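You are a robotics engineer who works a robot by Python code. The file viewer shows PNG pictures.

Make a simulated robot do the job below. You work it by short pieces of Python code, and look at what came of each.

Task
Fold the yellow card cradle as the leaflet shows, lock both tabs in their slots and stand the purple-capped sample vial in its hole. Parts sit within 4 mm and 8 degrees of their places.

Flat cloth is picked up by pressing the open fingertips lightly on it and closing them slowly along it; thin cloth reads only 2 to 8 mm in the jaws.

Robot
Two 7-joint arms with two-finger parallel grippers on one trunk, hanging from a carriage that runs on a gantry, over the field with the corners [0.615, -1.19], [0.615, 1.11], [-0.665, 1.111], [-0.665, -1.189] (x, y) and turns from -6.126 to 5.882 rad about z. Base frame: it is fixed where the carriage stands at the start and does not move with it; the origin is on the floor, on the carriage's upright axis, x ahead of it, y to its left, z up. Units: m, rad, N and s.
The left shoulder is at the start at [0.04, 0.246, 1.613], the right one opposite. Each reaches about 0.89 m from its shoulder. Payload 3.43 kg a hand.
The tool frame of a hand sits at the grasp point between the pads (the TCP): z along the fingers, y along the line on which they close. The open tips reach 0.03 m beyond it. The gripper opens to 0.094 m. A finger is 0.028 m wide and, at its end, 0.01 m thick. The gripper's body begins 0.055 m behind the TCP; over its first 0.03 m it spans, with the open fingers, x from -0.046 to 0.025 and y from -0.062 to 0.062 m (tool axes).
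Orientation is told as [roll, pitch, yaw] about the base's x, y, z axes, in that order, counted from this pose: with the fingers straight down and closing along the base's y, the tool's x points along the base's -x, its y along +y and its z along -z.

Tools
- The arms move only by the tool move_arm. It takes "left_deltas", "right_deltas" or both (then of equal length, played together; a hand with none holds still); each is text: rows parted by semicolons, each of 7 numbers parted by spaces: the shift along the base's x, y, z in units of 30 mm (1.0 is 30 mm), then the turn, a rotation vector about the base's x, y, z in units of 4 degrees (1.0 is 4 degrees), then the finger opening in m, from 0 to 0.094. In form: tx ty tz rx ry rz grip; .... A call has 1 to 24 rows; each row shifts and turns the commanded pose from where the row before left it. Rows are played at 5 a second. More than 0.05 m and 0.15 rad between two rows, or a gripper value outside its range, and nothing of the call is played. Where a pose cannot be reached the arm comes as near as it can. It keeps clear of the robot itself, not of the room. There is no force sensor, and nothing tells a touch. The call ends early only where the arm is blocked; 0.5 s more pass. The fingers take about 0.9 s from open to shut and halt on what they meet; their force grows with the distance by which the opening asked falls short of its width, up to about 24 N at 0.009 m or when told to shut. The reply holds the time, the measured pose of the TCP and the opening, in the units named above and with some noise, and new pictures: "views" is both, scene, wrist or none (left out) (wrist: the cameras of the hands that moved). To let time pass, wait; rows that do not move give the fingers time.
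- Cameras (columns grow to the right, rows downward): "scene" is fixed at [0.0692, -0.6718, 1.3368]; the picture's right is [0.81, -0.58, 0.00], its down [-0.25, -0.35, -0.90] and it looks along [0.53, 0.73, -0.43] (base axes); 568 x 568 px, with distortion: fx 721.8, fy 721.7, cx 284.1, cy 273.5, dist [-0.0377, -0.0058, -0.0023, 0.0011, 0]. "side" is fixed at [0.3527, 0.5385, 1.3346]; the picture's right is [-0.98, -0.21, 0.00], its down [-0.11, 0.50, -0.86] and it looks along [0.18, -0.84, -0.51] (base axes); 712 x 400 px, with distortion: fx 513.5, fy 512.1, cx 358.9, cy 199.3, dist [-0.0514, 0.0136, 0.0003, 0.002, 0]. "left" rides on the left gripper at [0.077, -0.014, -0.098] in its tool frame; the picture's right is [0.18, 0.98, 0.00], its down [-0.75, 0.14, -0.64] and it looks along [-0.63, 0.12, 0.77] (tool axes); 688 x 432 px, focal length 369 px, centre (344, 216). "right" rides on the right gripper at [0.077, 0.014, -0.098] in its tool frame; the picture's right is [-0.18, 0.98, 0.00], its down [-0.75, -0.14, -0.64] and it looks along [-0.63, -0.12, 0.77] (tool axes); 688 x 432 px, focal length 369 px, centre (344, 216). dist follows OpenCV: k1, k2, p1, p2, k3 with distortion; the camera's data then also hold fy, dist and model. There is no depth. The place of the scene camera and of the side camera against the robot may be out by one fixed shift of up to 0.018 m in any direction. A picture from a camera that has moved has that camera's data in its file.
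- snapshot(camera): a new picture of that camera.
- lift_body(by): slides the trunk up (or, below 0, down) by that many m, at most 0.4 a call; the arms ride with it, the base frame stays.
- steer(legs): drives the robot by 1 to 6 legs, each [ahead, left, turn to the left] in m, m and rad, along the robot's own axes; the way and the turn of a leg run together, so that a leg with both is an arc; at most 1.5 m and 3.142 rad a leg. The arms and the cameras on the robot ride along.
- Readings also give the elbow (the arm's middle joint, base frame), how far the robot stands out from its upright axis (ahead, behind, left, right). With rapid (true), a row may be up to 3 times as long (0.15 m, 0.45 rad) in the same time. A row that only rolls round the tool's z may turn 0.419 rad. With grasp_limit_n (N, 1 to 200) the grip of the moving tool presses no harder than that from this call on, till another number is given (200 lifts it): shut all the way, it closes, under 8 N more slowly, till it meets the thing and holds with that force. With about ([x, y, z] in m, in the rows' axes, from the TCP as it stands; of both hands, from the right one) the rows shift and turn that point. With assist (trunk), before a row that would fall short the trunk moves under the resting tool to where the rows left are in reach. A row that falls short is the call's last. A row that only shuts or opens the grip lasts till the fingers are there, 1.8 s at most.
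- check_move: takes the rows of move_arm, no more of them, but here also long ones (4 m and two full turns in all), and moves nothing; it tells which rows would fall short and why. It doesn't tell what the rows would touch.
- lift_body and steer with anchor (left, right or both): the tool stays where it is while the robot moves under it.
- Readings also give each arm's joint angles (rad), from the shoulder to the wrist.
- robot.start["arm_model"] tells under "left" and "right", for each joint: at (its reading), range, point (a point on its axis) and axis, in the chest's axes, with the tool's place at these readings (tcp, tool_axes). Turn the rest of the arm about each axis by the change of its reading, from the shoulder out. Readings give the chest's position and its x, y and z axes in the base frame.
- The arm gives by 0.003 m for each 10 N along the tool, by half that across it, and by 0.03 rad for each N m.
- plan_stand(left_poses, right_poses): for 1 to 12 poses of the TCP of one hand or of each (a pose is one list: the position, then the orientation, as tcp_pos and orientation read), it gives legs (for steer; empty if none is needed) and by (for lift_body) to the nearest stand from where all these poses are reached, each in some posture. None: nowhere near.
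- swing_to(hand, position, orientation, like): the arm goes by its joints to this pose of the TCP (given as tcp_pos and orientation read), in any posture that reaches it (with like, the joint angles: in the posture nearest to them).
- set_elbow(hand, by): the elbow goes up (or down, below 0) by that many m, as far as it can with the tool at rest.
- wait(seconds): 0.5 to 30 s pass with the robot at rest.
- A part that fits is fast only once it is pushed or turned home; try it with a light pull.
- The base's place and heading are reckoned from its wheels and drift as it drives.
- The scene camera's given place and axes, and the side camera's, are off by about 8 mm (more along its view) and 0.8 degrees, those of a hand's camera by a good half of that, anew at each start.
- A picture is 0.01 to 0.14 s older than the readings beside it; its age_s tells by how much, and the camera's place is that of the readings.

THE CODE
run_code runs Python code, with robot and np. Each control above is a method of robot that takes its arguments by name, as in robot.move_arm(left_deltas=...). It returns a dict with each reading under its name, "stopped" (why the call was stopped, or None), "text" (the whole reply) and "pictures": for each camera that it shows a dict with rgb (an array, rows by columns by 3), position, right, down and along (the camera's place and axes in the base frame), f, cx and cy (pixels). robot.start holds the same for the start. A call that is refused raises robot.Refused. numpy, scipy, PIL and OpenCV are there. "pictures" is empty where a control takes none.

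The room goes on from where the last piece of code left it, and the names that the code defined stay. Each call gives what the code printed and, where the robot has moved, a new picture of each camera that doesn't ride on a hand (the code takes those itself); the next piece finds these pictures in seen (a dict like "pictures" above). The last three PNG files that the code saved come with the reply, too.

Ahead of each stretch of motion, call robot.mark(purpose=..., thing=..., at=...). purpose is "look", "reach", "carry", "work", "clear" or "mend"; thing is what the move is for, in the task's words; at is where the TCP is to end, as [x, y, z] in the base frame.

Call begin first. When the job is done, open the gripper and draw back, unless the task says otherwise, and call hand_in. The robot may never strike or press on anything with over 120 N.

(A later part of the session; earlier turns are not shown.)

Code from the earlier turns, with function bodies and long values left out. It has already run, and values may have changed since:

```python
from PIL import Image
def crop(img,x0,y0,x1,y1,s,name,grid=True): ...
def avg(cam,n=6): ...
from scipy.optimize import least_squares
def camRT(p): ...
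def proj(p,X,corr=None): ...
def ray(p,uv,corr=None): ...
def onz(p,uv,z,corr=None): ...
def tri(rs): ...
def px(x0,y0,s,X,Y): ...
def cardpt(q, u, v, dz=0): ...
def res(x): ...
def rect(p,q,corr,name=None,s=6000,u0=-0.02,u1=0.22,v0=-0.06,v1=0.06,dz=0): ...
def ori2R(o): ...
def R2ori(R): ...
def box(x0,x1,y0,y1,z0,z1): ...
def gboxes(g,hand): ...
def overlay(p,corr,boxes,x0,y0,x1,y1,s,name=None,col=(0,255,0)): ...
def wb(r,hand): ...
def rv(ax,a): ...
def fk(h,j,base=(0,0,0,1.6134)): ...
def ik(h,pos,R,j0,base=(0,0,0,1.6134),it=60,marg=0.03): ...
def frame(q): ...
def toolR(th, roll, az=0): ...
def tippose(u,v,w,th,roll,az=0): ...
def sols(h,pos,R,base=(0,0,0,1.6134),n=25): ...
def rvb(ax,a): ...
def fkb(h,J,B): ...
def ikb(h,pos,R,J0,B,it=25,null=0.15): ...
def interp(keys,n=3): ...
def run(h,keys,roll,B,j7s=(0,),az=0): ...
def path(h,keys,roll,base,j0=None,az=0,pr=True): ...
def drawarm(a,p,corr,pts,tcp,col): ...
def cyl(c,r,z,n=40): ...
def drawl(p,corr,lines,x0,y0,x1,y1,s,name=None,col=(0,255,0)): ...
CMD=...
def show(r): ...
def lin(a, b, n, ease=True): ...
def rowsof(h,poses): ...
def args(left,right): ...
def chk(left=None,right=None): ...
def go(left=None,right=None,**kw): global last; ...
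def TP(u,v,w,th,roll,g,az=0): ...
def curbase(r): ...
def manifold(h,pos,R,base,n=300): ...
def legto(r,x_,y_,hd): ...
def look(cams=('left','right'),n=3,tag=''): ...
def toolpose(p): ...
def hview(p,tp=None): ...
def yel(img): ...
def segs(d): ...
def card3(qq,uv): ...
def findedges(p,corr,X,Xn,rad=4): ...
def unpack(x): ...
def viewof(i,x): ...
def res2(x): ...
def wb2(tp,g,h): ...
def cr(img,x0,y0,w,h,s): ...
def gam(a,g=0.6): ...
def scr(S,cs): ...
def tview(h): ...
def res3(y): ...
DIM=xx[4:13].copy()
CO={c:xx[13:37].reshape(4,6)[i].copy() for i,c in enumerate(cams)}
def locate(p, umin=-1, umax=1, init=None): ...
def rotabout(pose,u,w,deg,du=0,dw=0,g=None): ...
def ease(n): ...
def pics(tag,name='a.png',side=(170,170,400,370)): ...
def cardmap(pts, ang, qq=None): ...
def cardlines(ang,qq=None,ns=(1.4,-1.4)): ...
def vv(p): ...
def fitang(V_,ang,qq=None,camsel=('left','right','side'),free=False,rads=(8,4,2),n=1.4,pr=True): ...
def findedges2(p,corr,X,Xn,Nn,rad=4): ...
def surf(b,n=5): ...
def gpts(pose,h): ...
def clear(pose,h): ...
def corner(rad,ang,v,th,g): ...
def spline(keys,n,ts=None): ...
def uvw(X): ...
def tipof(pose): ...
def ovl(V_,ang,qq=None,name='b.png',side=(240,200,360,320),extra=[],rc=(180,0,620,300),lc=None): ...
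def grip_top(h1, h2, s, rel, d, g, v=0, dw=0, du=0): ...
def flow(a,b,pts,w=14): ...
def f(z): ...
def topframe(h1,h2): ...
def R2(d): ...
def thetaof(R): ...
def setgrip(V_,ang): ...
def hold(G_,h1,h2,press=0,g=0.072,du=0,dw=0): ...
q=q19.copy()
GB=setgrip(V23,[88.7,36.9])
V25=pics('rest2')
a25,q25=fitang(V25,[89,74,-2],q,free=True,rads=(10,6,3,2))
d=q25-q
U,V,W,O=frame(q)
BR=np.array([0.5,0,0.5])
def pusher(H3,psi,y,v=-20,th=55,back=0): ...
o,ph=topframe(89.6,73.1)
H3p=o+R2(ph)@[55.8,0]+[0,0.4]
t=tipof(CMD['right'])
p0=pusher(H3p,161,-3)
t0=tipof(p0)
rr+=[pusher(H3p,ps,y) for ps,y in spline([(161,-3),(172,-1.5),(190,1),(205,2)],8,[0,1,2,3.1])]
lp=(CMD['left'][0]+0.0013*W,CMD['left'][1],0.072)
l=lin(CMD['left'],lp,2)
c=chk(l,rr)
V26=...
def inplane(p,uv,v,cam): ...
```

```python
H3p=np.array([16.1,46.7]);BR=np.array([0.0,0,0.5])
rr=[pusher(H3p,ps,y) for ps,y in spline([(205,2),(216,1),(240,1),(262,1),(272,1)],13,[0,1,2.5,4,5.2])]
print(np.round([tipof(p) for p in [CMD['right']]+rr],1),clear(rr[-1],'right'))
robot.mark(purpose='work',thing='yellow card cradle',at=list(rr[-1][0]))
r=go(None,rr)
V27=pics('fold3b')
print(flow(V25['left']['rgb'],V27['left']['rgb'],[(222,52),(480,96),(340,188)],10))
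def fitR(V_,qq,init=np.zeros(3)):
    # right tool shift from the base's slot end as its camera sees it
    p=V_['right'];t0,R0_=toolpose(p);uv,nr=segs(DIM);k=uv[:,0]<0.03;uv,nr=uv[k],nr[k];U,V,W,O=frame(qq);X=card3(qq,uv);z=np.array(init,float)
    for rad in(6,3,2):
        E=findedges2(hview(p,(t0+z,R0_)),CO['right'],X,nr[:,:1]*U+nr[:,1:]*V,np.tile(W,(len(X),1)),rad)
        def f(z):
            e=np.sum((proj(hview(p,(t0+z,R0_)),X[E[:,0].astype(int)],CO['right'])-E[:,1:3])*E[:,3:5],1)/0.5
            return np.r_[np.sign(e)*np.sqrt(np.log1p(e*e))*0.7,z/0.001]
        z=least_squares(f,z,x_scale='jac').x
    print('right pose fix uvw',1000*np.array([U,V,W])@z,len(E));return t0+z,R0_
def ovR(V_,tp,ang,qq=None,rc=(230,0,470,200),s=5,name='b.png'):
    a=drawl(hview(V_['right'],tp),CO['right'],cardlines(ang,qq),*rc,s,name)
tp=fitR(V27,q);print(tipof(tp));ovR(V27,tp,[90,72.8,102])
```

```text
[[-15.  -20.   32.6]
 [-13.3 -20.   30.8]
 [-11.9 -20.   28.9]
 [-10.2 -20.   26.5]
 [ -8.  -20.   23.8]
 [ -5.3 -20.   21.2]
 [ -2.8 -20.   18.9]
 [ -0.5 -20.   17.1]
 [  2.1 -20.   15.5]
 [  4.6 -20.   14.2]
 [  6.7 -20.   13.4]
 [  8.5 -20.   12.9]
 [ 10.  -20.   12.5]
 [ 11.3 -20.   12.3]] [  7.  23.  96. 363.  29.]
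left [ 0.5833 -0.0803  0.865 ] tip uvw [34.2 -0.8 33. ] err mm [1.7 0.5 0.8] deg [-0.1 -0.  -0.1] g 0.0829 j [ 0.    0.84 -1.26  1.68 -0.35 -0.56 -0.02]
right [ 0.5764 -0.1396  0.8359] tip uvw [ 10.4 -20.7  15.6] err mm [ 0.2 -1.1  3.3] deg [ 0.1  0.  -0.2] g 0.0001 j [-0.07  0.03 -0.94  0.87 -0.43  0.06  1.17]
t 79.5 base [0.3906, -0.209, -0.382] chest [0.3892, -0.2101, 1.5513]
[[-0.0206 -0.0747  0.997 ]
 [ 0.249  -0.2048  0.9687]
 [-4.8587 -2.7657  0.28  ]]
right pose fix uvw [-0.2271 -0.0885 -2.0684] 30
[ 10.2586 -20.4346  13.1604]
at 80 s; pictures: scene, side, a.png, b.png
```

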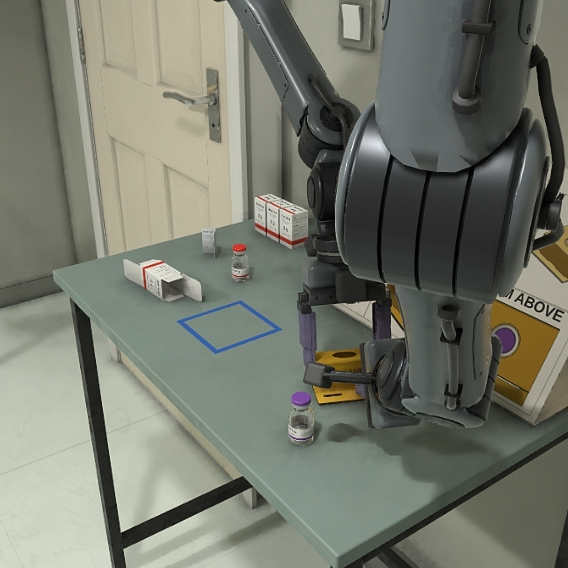

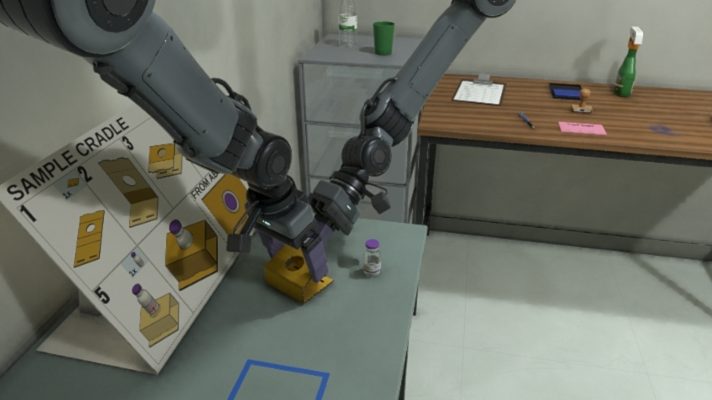

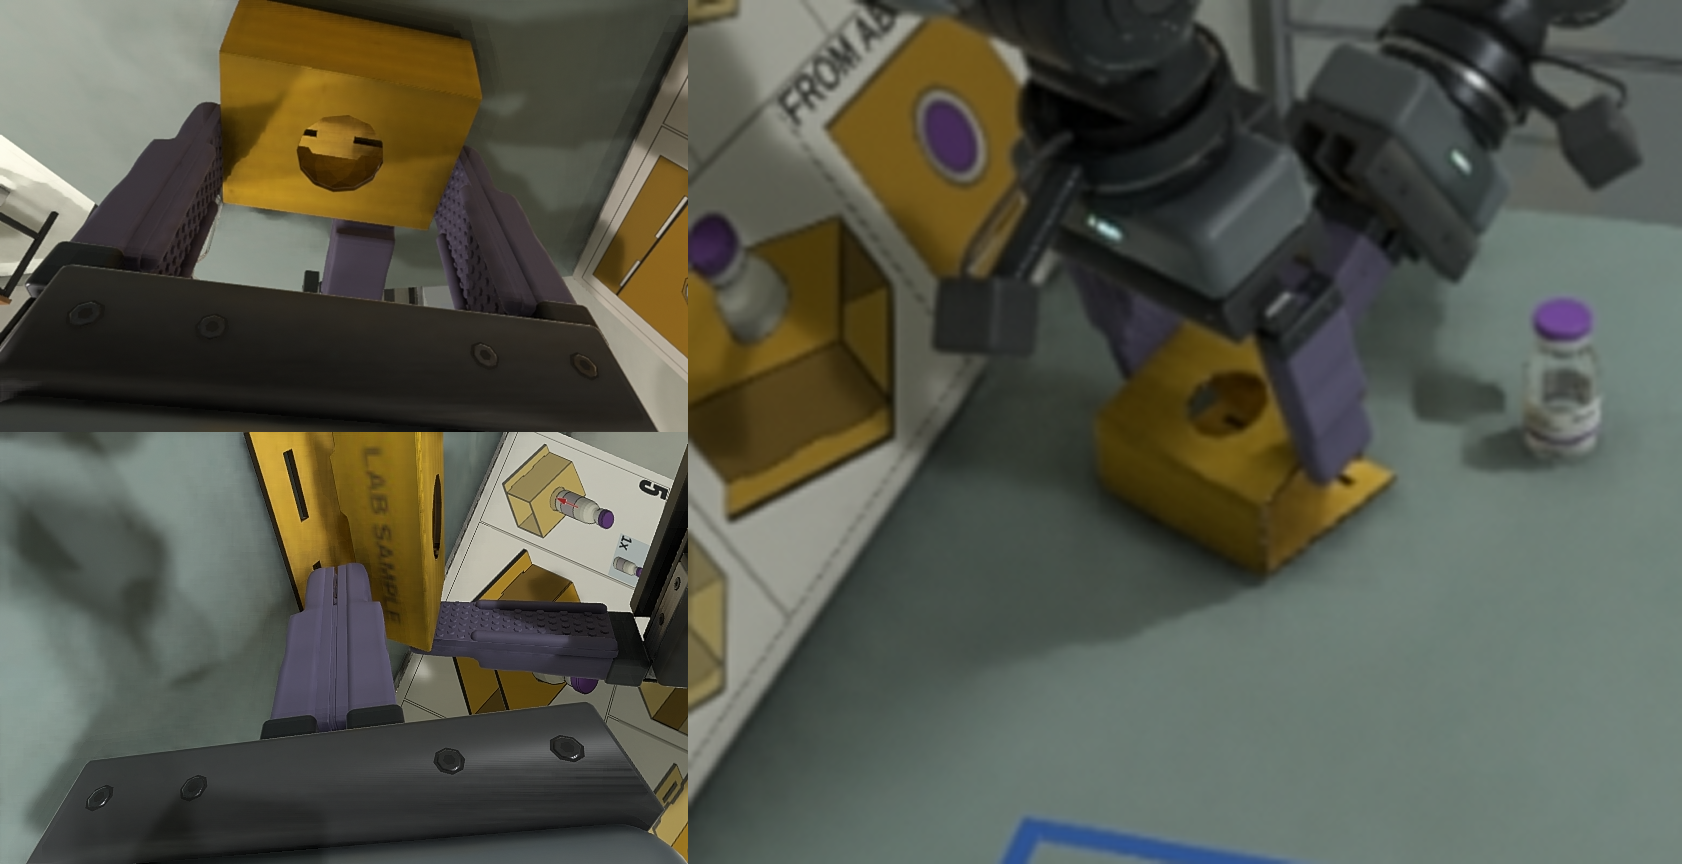

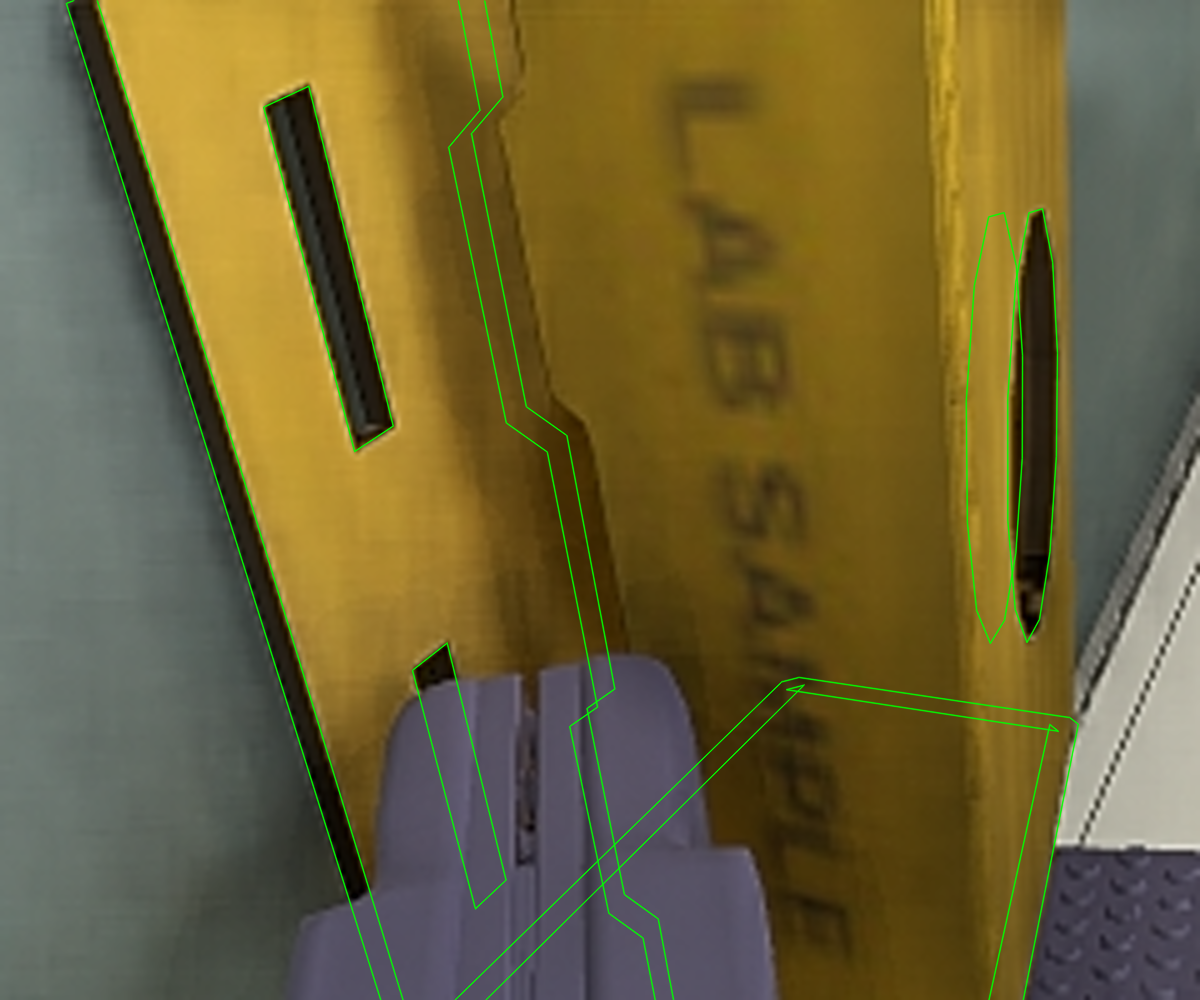

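```python
GB['v']=tipof(CMD['left'])[1]
print(tipof(CMD['left']),tipof(hold(GB,89,74,-1.1,du=-1.65)))
l=[hold(GB,*k,du=-1.65) for k in spline([(89,74,-1.1),(89,75.5,1.2),(89,80,2.2),(89.3,85.5,2.3)],9,[0,1,2,3.3])]
t=tipof(CMD['right'])
rr=[TP(u,t[1],w,55,-90,0) for u,w in spline([(t[0],t[2]),(10.0,10.3),(8.8,8.8),(8.0,8.0)],9,[0,1,2,3.3])]
robot.mark(purpose='work',thing='tabs in their slots',at=list(l[-1][0]))
r=go(l,rr)
V28=pics('pre_ins')
tp=fitR(V28,q);print(tipof(tp),tipof(toolpose(V28['left'])));ovR(V28,tp,[90,85,95])
```

```text
[33.061   0.5108 32.1693] [33.0874  0.5108 32.1691]
left [ 0.5802 -0.0871  0.8564] tip uvw [32.8 -0.9 23.4] err mm [ 1.1 -1.2  1.8] deg [ 0.   0.3 -0.2] g 0.0829 j [ 0.01  0.75 -1.28  1.66 -0.35 -0.84 -0.01]
right [ 0.5753 -0.1424  0.8306] tip uvw [  7.3 -20.9  10.2] err mm [ 0.5 -0.9  2.3] deg [-0.1  0.2 -0.2] g 0.0001 j [-0.06  0.03 -0.94  0.84 -0.43  0.08  1.16]
t 81.6 base [0.3906, -0.209, -0.382] chest [0.3892, -0.2102, 1.5513]
right pose fix uvw [-1.7836 -0.3101 -0.9455] 28
[  5.822  -20.6923   8.7238] [32.5185 -0.5453 23.0097]
at 82 s; pictures: scene, side, a.png, b.png
```

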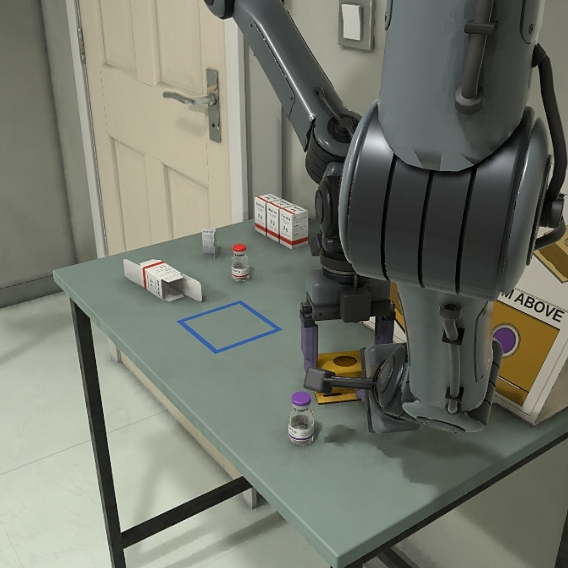

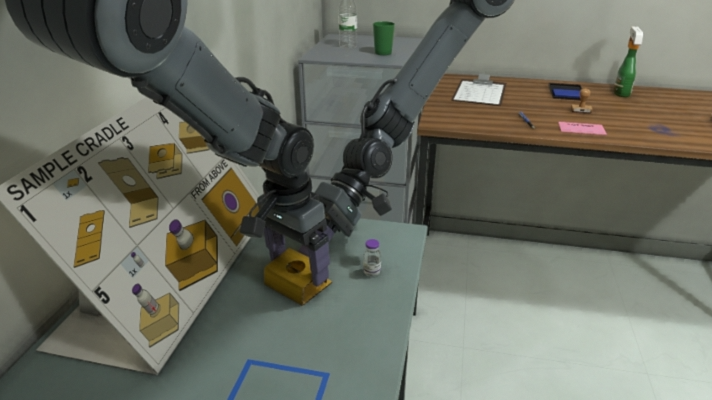

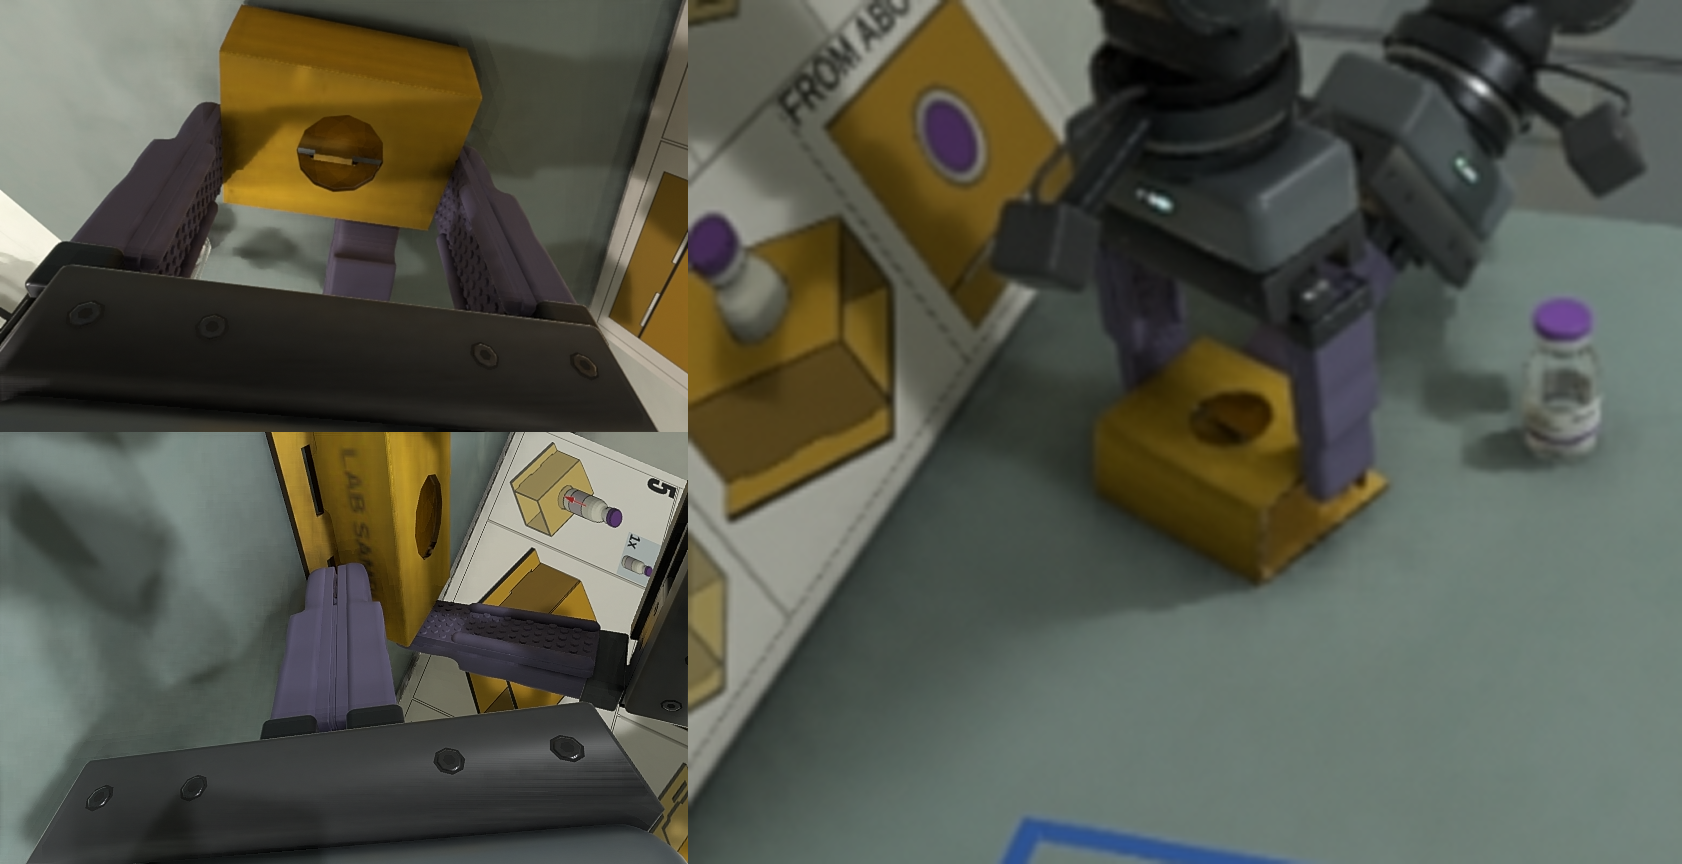

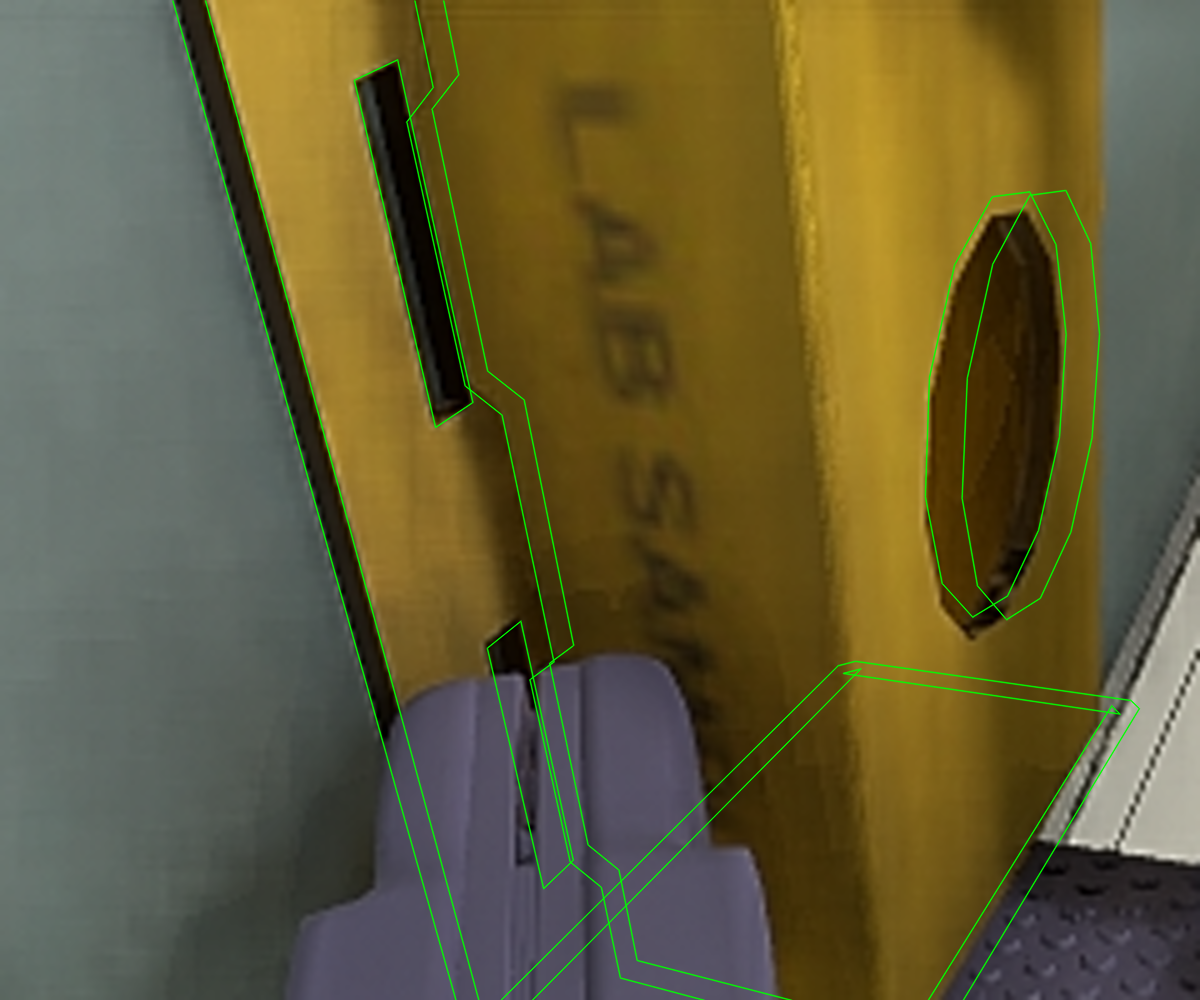

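```python
qq=q.copy();qq[:2]+=0.003*U[:2]
a28,q28=fitang(V28,[96,79,95],qq,free=True,rads=(5,3,2));d=q28-q;print('shift uv',d[:2]@U[:2]*1000,d[:2]@V[:2]*1000,np.degrees(d[2]));setgrip(V28,a28)
tp=fitR(V28,q28);print(tipof(tp))
def boost(p,g=0.55): o=dict(p);o['rgb']=gam(p['rgb'],g);return o
def insview(V_,tp,ang,qq,name='b.png'):
    L=cardlines(ang,qq)
    a=drawl(boost(hview(V_['right'],tp)),CO['right'],L,270,0,370,140,7);a0=drawl(boost(hview(V_['right'],tp)),CO['right'],[],270,0,370,140,7)
    b=drawl(boost(hview(V_['left'])),CO['left'],L,295,125,385,195,7);b0=drawl(boost(hview(V_['left'])),CO['left'],[],295,125,385,195,7)
    Image.fromarray(np.hstack([a0,a,np.vstack([b0,b])[:,:590]])).save(name)
insview(V28,tp,a28,q28)
```

```text
angles [ 98.5  75.5 103.8] base shift [ 0.2   0.52 -0.03] n {'left': 71, 'right': 74, 'side': 71} cost 51.6 sd [0.4 0.5 0.4]
shift uv 3.5547771643570396 0.04535474591623717 -0.017987677771269854
{'loc': array([31.1798, 10.0032]), 'rel': np.float64(177.50151332818456), 'bias': array([-0.8779, -1.0561,  1.424 ]), 'dth': np.float64(-0.1407034136467069), 'v': np.float64(0.5108253852708068)}
right pose fix uvw [0.611  0.0881 0.1869] 28
[  8.2166 -20.2943   9.8563]
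at 82 s; pictures: b.png
```

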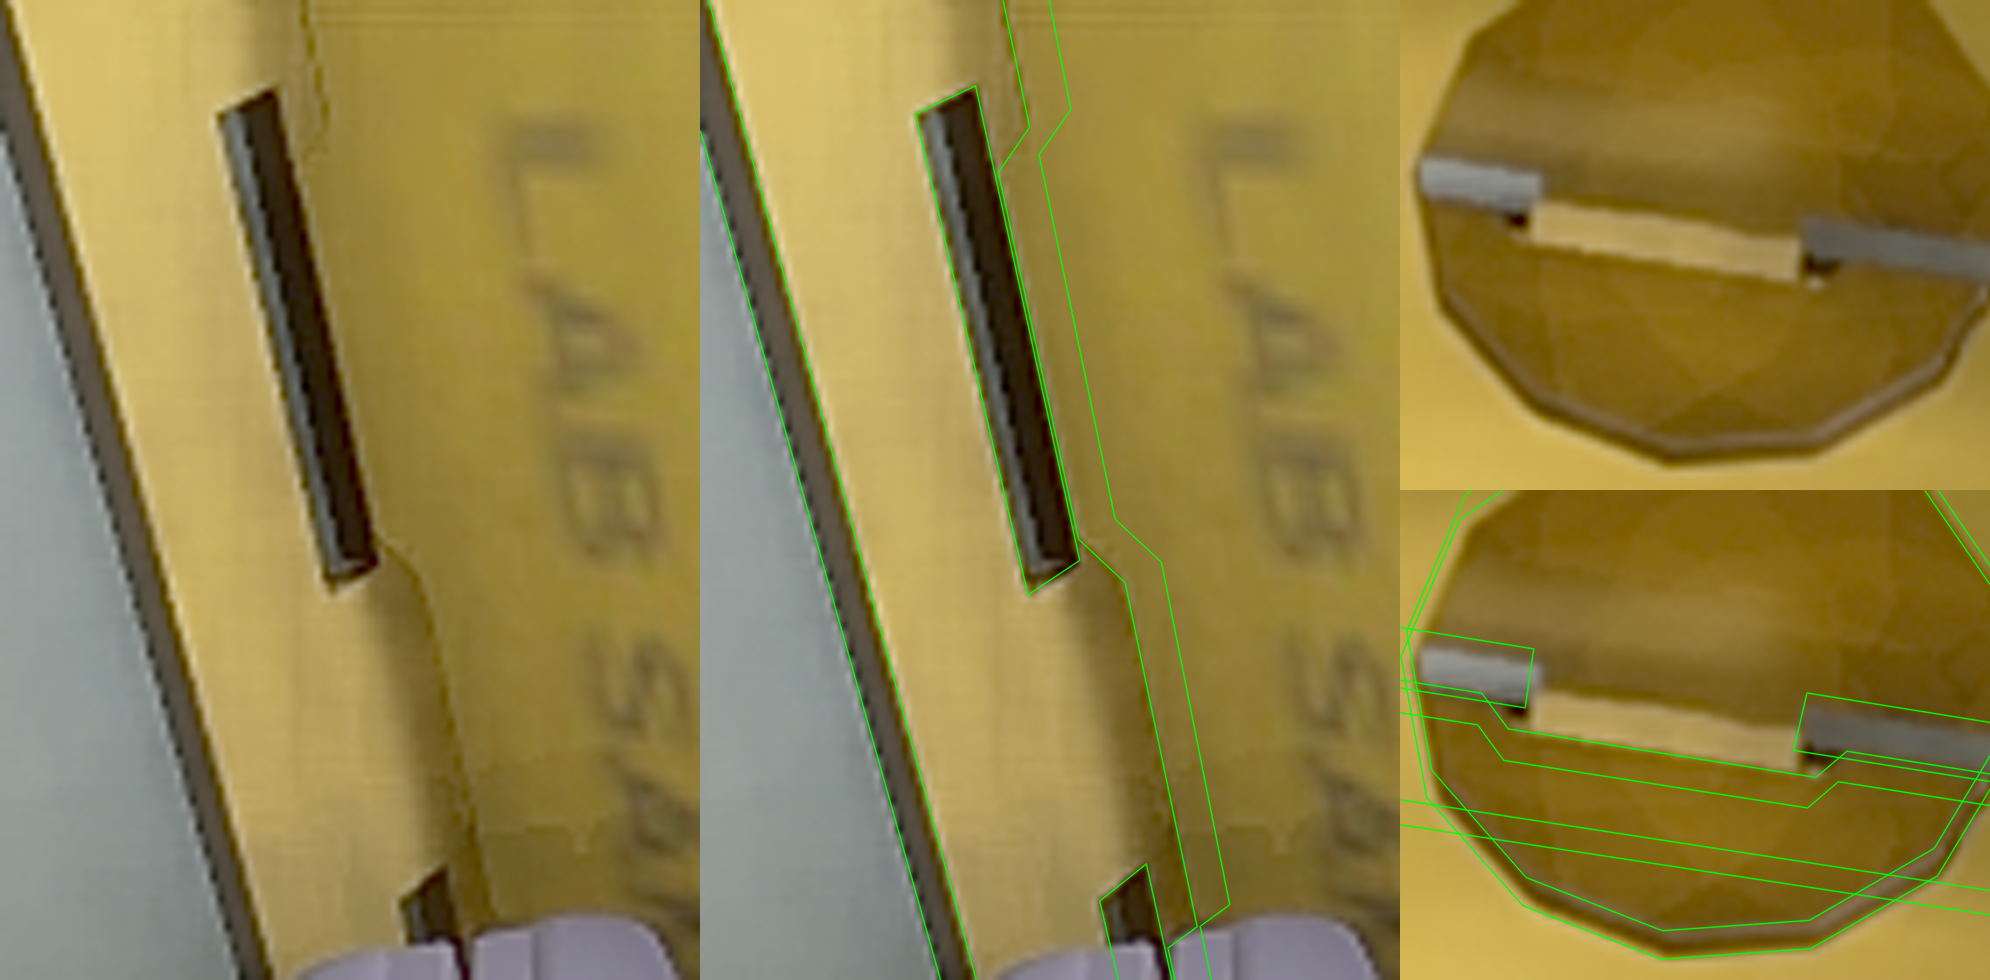

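```python
l=[hold(GB,89.3,85.5+5.2*s,2.3,du=-1.65) for s in ease(5)]
t=tipof(CMD['right'])
rr=[TP(t[0]+0.9*s,t[1],t[2]-2.3*s,55,-90,0) for s in ease(5)]
robot.mark(purpose='work',thing='tabs in their slots',at=list(l[-1][0]))
r=go(l,rr)
V29=pics('ins1')
qq=q28.copy();qq[:2]+=0.001*U[:2]
a29,q29=fitang(V29,[100.5,78.5,101],qq,free=True,rads=(5,3,2));d=q29-q;print('shift uv',d[:2]@U[:2]*1000,d[:2]@V[:2]*1000,np.degrees(d[2]))
tp=fitR(V29,q29);print(tipof(tp));insview(V29,tp,a29,q29)
def tabtip(a): 
    o,ph=topframe(a[0],a[1]);h=o+R2(ph)@[55.8,0];return h,h+R2(ph+a[2])@[31.9,0]
print(tabtip(a29))
```

```text
left [ 0.5777 -0.0877  0.8544] tip uvw [33.9  1.1 21.3] err mm [-0.5  0.1  2.9] deg [-0.   0.3 -0.2] g 0.0829 j [ 0.02  0.7  -1.3   1.64 -0.33 -0.96 -0.02]
right [ 0.5746 -0.1417  0.8295] tip uvw [  7.7 -20.    9.2] err mm [-0.6 -1.1  3.5] deg [ 0.   0.  -0.1] g 0.0001 j [-0.06  0.02 -0.94  0.83 -0.43  0.09  1.16]
t 83.1 base [0.3906, -0.209, -0.382] chest [0.3892, -0.2101, 1.5513]
angles [100.2  79.6 102.5] base shift [-0.34  0.57  0.26] n {'left': 54, 'right': 49, 'side': 64} cost 32.5 sd [0.4 0.6 4.7]
shift uv 4.923402682194417 0.6005852734480097 0.12939717773775353
right pose fix uvw [0.2731 0.     0.2707] 11
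[  7.9477 -20.15     8.9324]
(array([ 7.848 , 29.7363]), array([14.6222, -1.4362]))
at 83 s; pictures: scene, side, a.png, b.png
```

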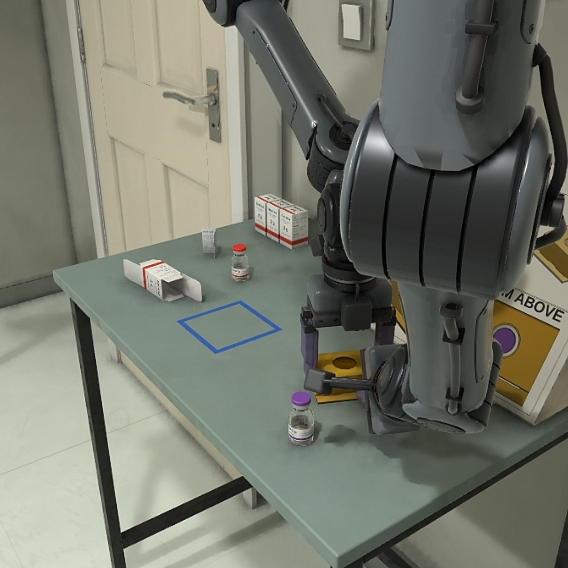

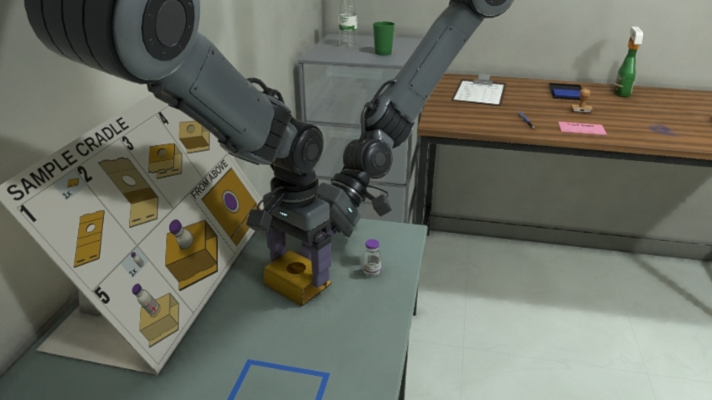

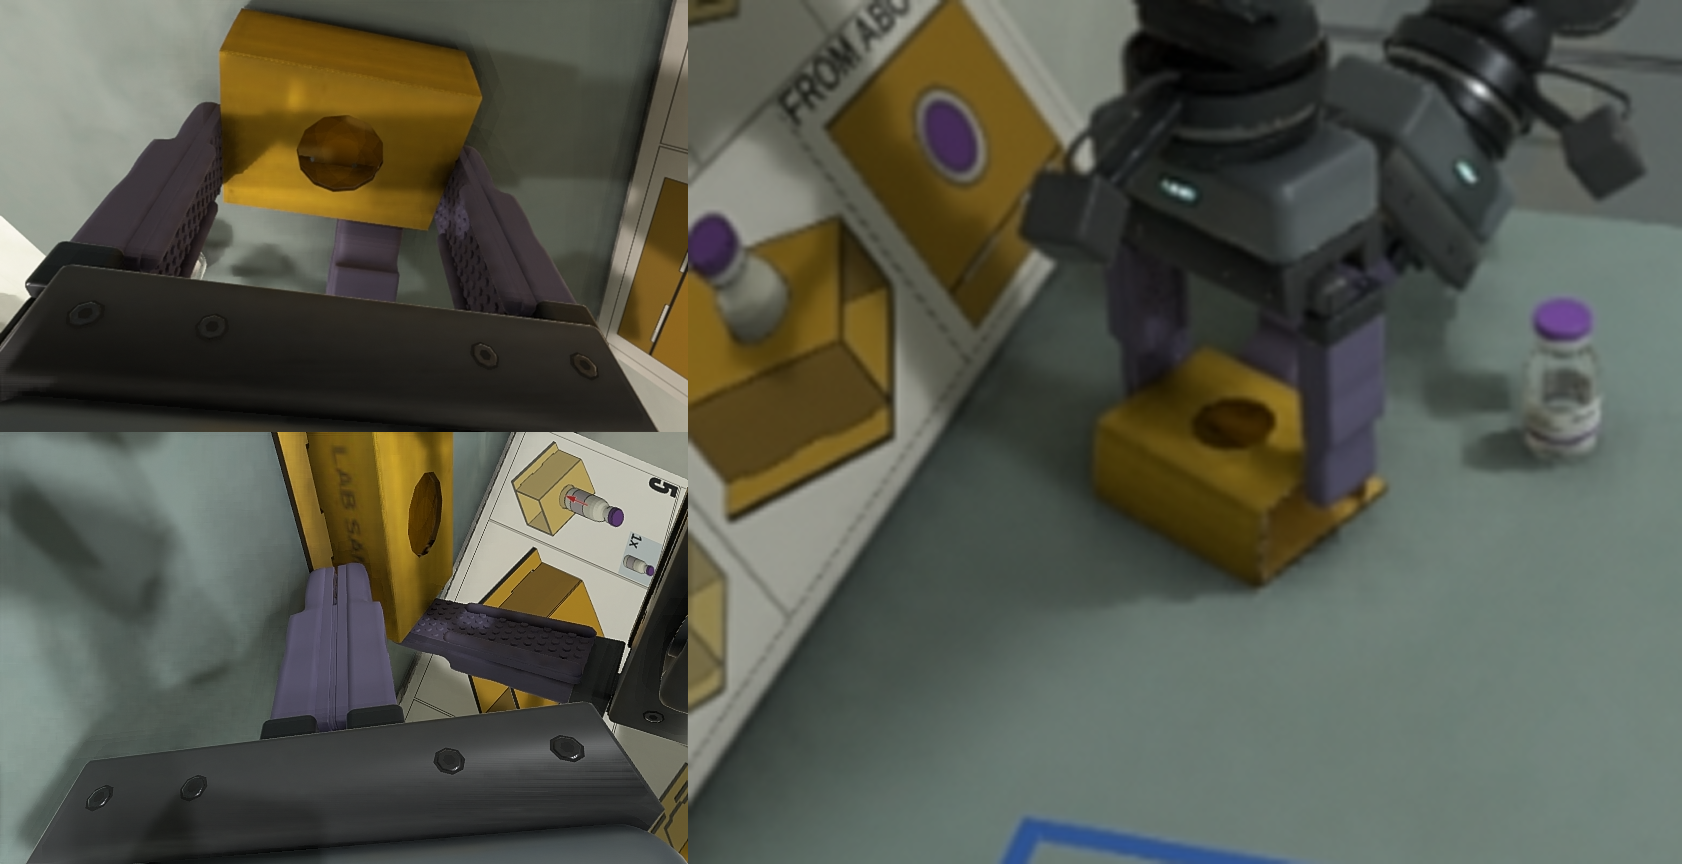

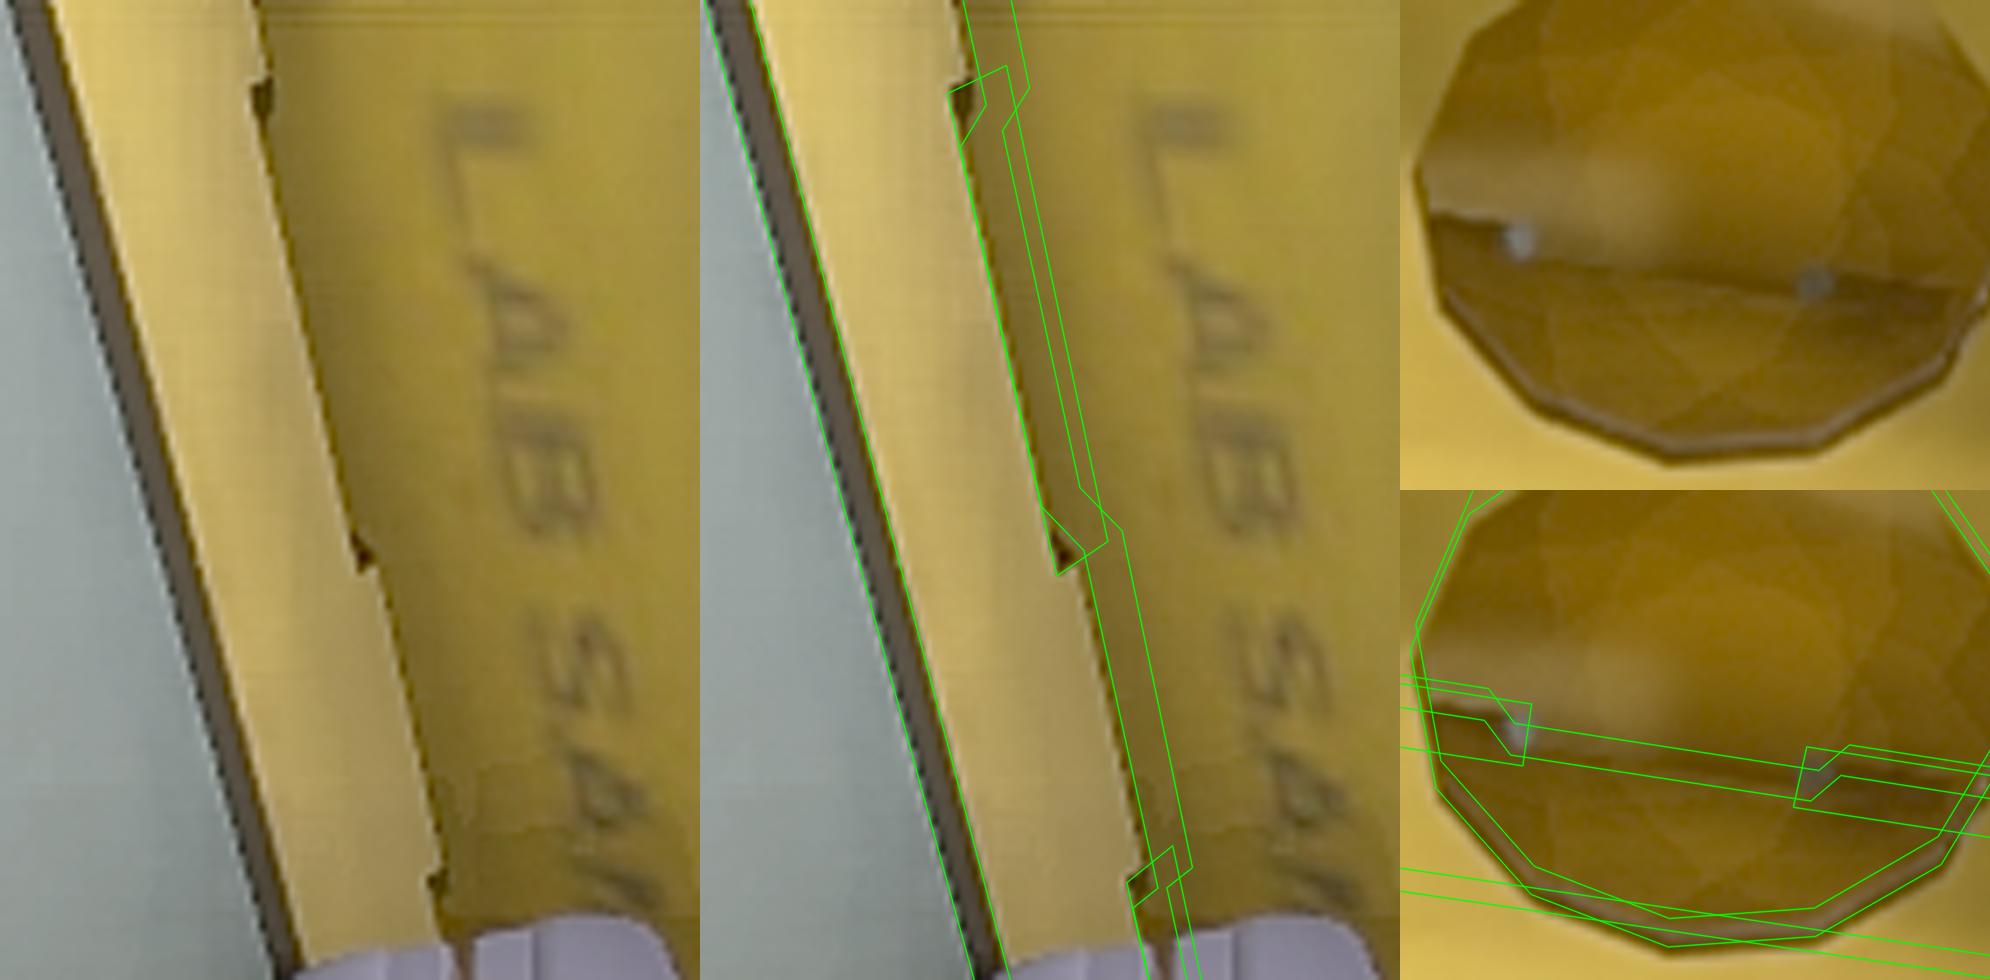

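```python
l=[hold(GB,89.3,h2,pr,du=du) for h2,pr,du in spline([(90.7,2.3,-1.65),(91.8,2.2,-1.5),(92.3,2.1,1),(92.5,2.1,3.2),(92.8,2.5,3.3)],10,[0,1,2,3,4])]
t=tipof(CMD['right'])
rr=[TP(u,v,w,55,-90,0) for u,v,w in spline([t,(t[0]-0.5,t[1],t[2]+.3),(t[0]-4,t[1],t[2]+3),(t[0]-14,t[1]+2,t[2]+14),(-22,-8,40)],10,[0,1,2,3,4])]
robot.mark(purpose='work',thing='tabs in their slots',at=list(l[-1][0]))
r=go(l,rr)
V30=pics('home')
a30,q30=fitang(V30,[92,89,92],q29,free=True,rads=(5,3,2));d=q30-q;print('shift uv',d[:2]@U[:2]*1000,d[:2]@V[:2]*1000,np.degrees(d[2]),tabtip(a30))
Image.fromarray(gam(cr(V30['right']['rgb'],220,0,260,220,5),0.6)).save('b.png')
```

```text
left [ 0.5813 -0.086   0.8535] tip uvw [37.8 -1.5 20.5] err mm [ 1.3 -2.   3.4] deg [-0.5  0.3 -0.1] g 0.0829 j [ 0.02  0.7  -1.31  1.63 -0.32 -0.99 -0.02]
right [ 0.5513 -0.1641  0.8633] tip uvw [-22.6  -8.9  43. ] err mm [ 0.5 -1.   3. ] deg [ 0.   0.  -0.1] g 0.0001 j [-0.17  0.18 -0.94  1.14 -0.43 -0.02  1.22]
t 85.6 base [0.3906, -0.209, -0.382] chest [0.3892, -0.2101, 1.552]
angles [101.4  79.4  98.9] base shift [3.19 3.76 0.01] n {'left': 52, 'right': 57, 'side': 69} cost 33.6 sd [0.4 0.6 5.3]
shift uv 9.704192879901662 -0.6118225096534683 0.1371244807262664 (array([ 7.1822, 28.5868]), array([12.5496, -2.8584]))
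at 86 s; pictures: scene, side, a.png, b.png
```

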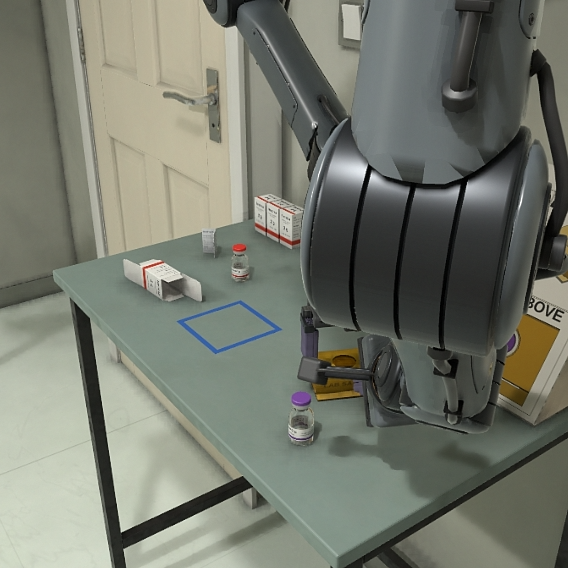

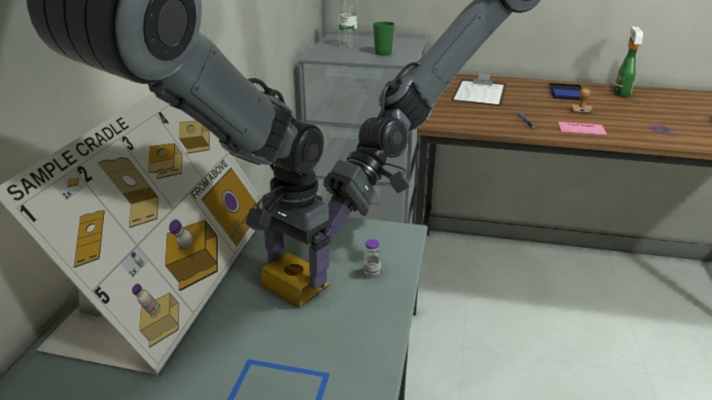

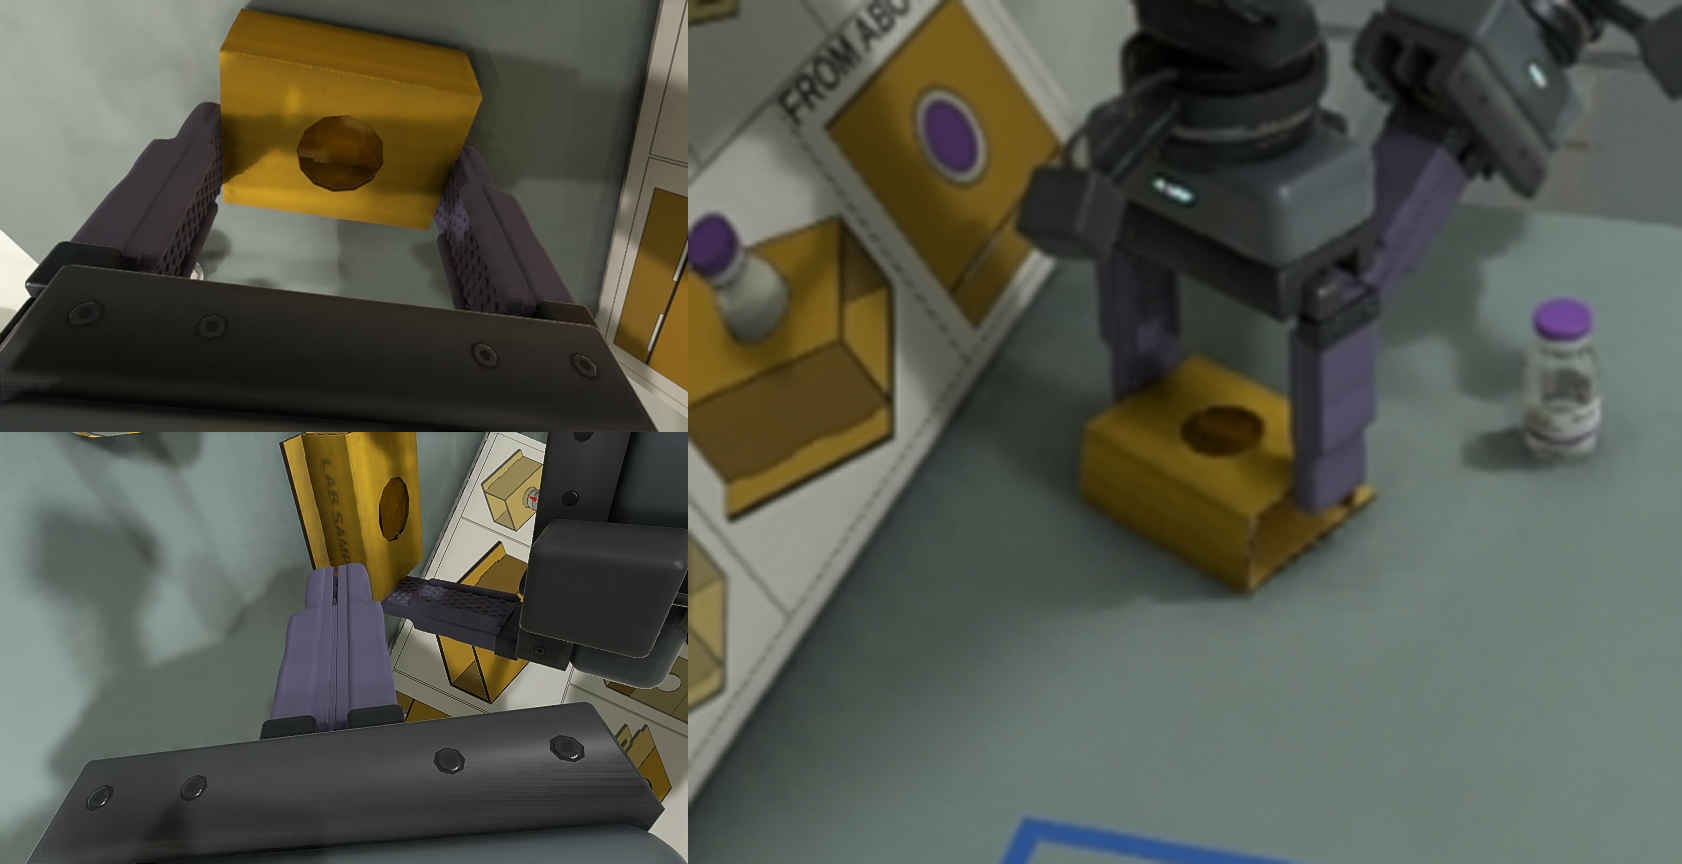

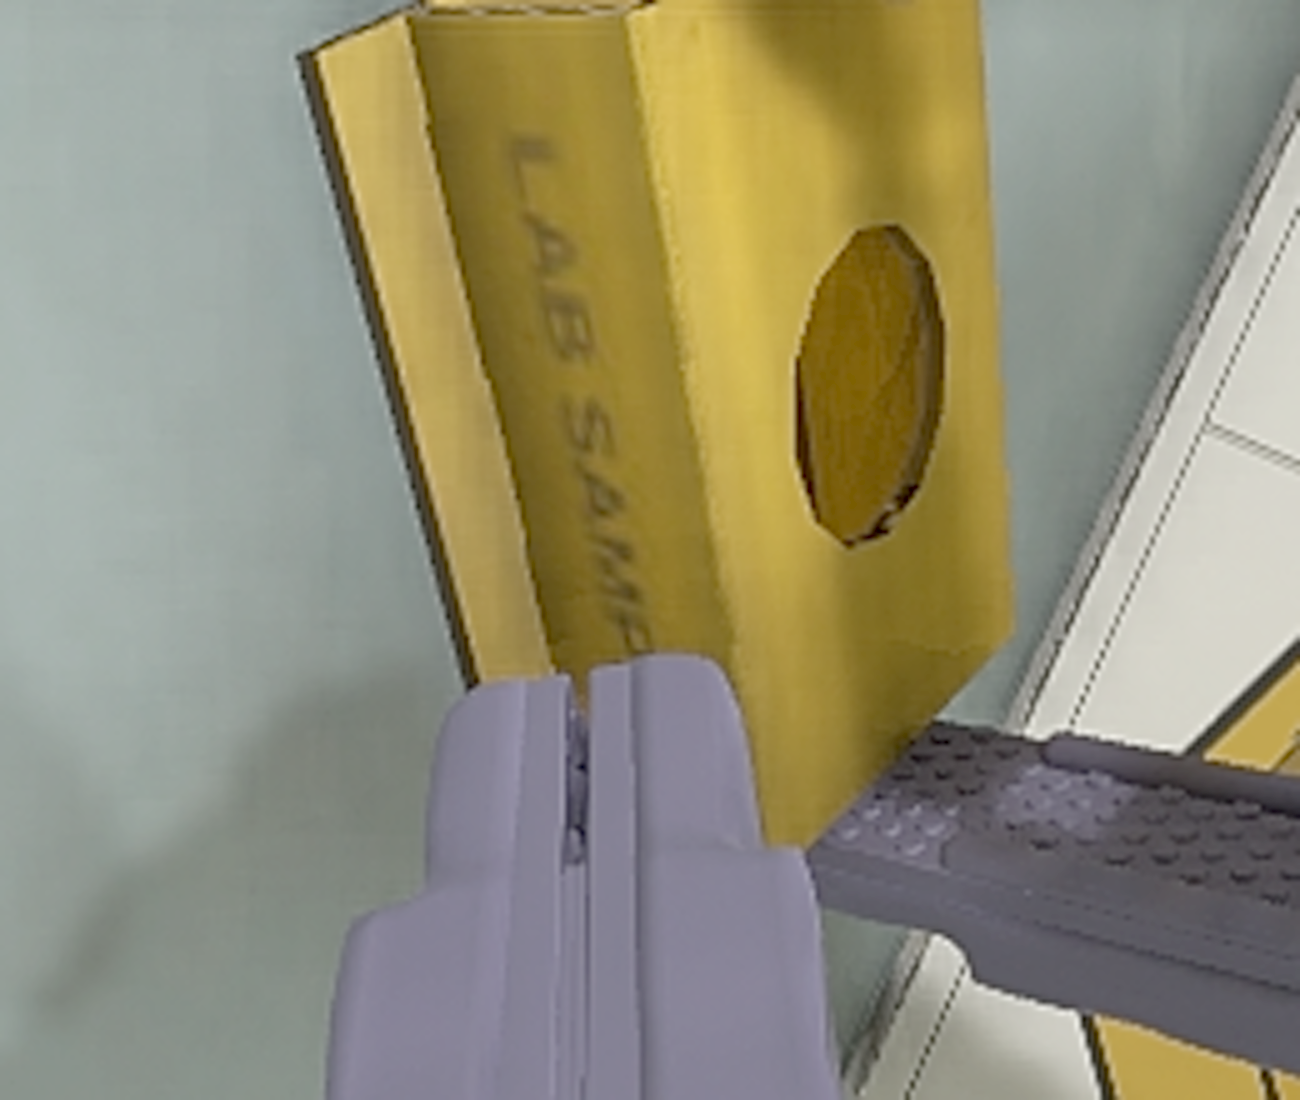

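```python
l=[(CMD['left'][0]+np.array([0,0,dz]),CMD['left'][1],0.072) for dz in(0.0012,0.0026,0.0036)]
robot.mark(purpose='work',thing='tabs in their slots',at=list(l[-1][0]))
r=go(l)
V31=pics('light')
a31,q31=fitang(V31,[96,85,94],q30,free=True,rads=(6,4,3,2));d=q31-q;print('shift uv',d[:2]@U[:2]*1000,d[:2]@V[:2]*1000,np.degrees(d[2]),tabtip(a31))
ovl(V31,a31,q31,rc=(220,0,480,220))
```

```text
left [ 0.5814 -0.085   0.8532] tip uvw [39.  -1.1 20.2] err mm [ 1.4 -1.  -0.5] deg [-0.1  0.2 -0.3] g 0.0829 j [ 0.02  0.7  -1.3   1.64 -0.33 -1.   -0.01]
right [ 0.5517 -0.164   0.8635] tip uvw [-22.4  -9.2  43.2] err mm [ 0.9 -0.9  3.2] deg [ 0.   0.  -0.1] g 0.0001 j [-0.17  0.18 -0.94  1.14 -0.43 -0.02  1.22]
t 86.4 base [0.3906, -0.209, -0.382] chest [0.3892, -0.2101, 1.5519]
angles [100.8  79.8 123.8] base shift [ 0.87  0.35 -0.39] n {'left': 53, 'right': 59, 'side': 69} cost 37.5 sd [0.4 0.6 0.6]
shift uv 10.403609967588183 -1.2361991826529686 -0.08549138815817801 (array([ 7.4949, 28.816 ]), array([25.5211,  2.4975]))
at 86 s; pictures: scene, side, a.png, b.png
```

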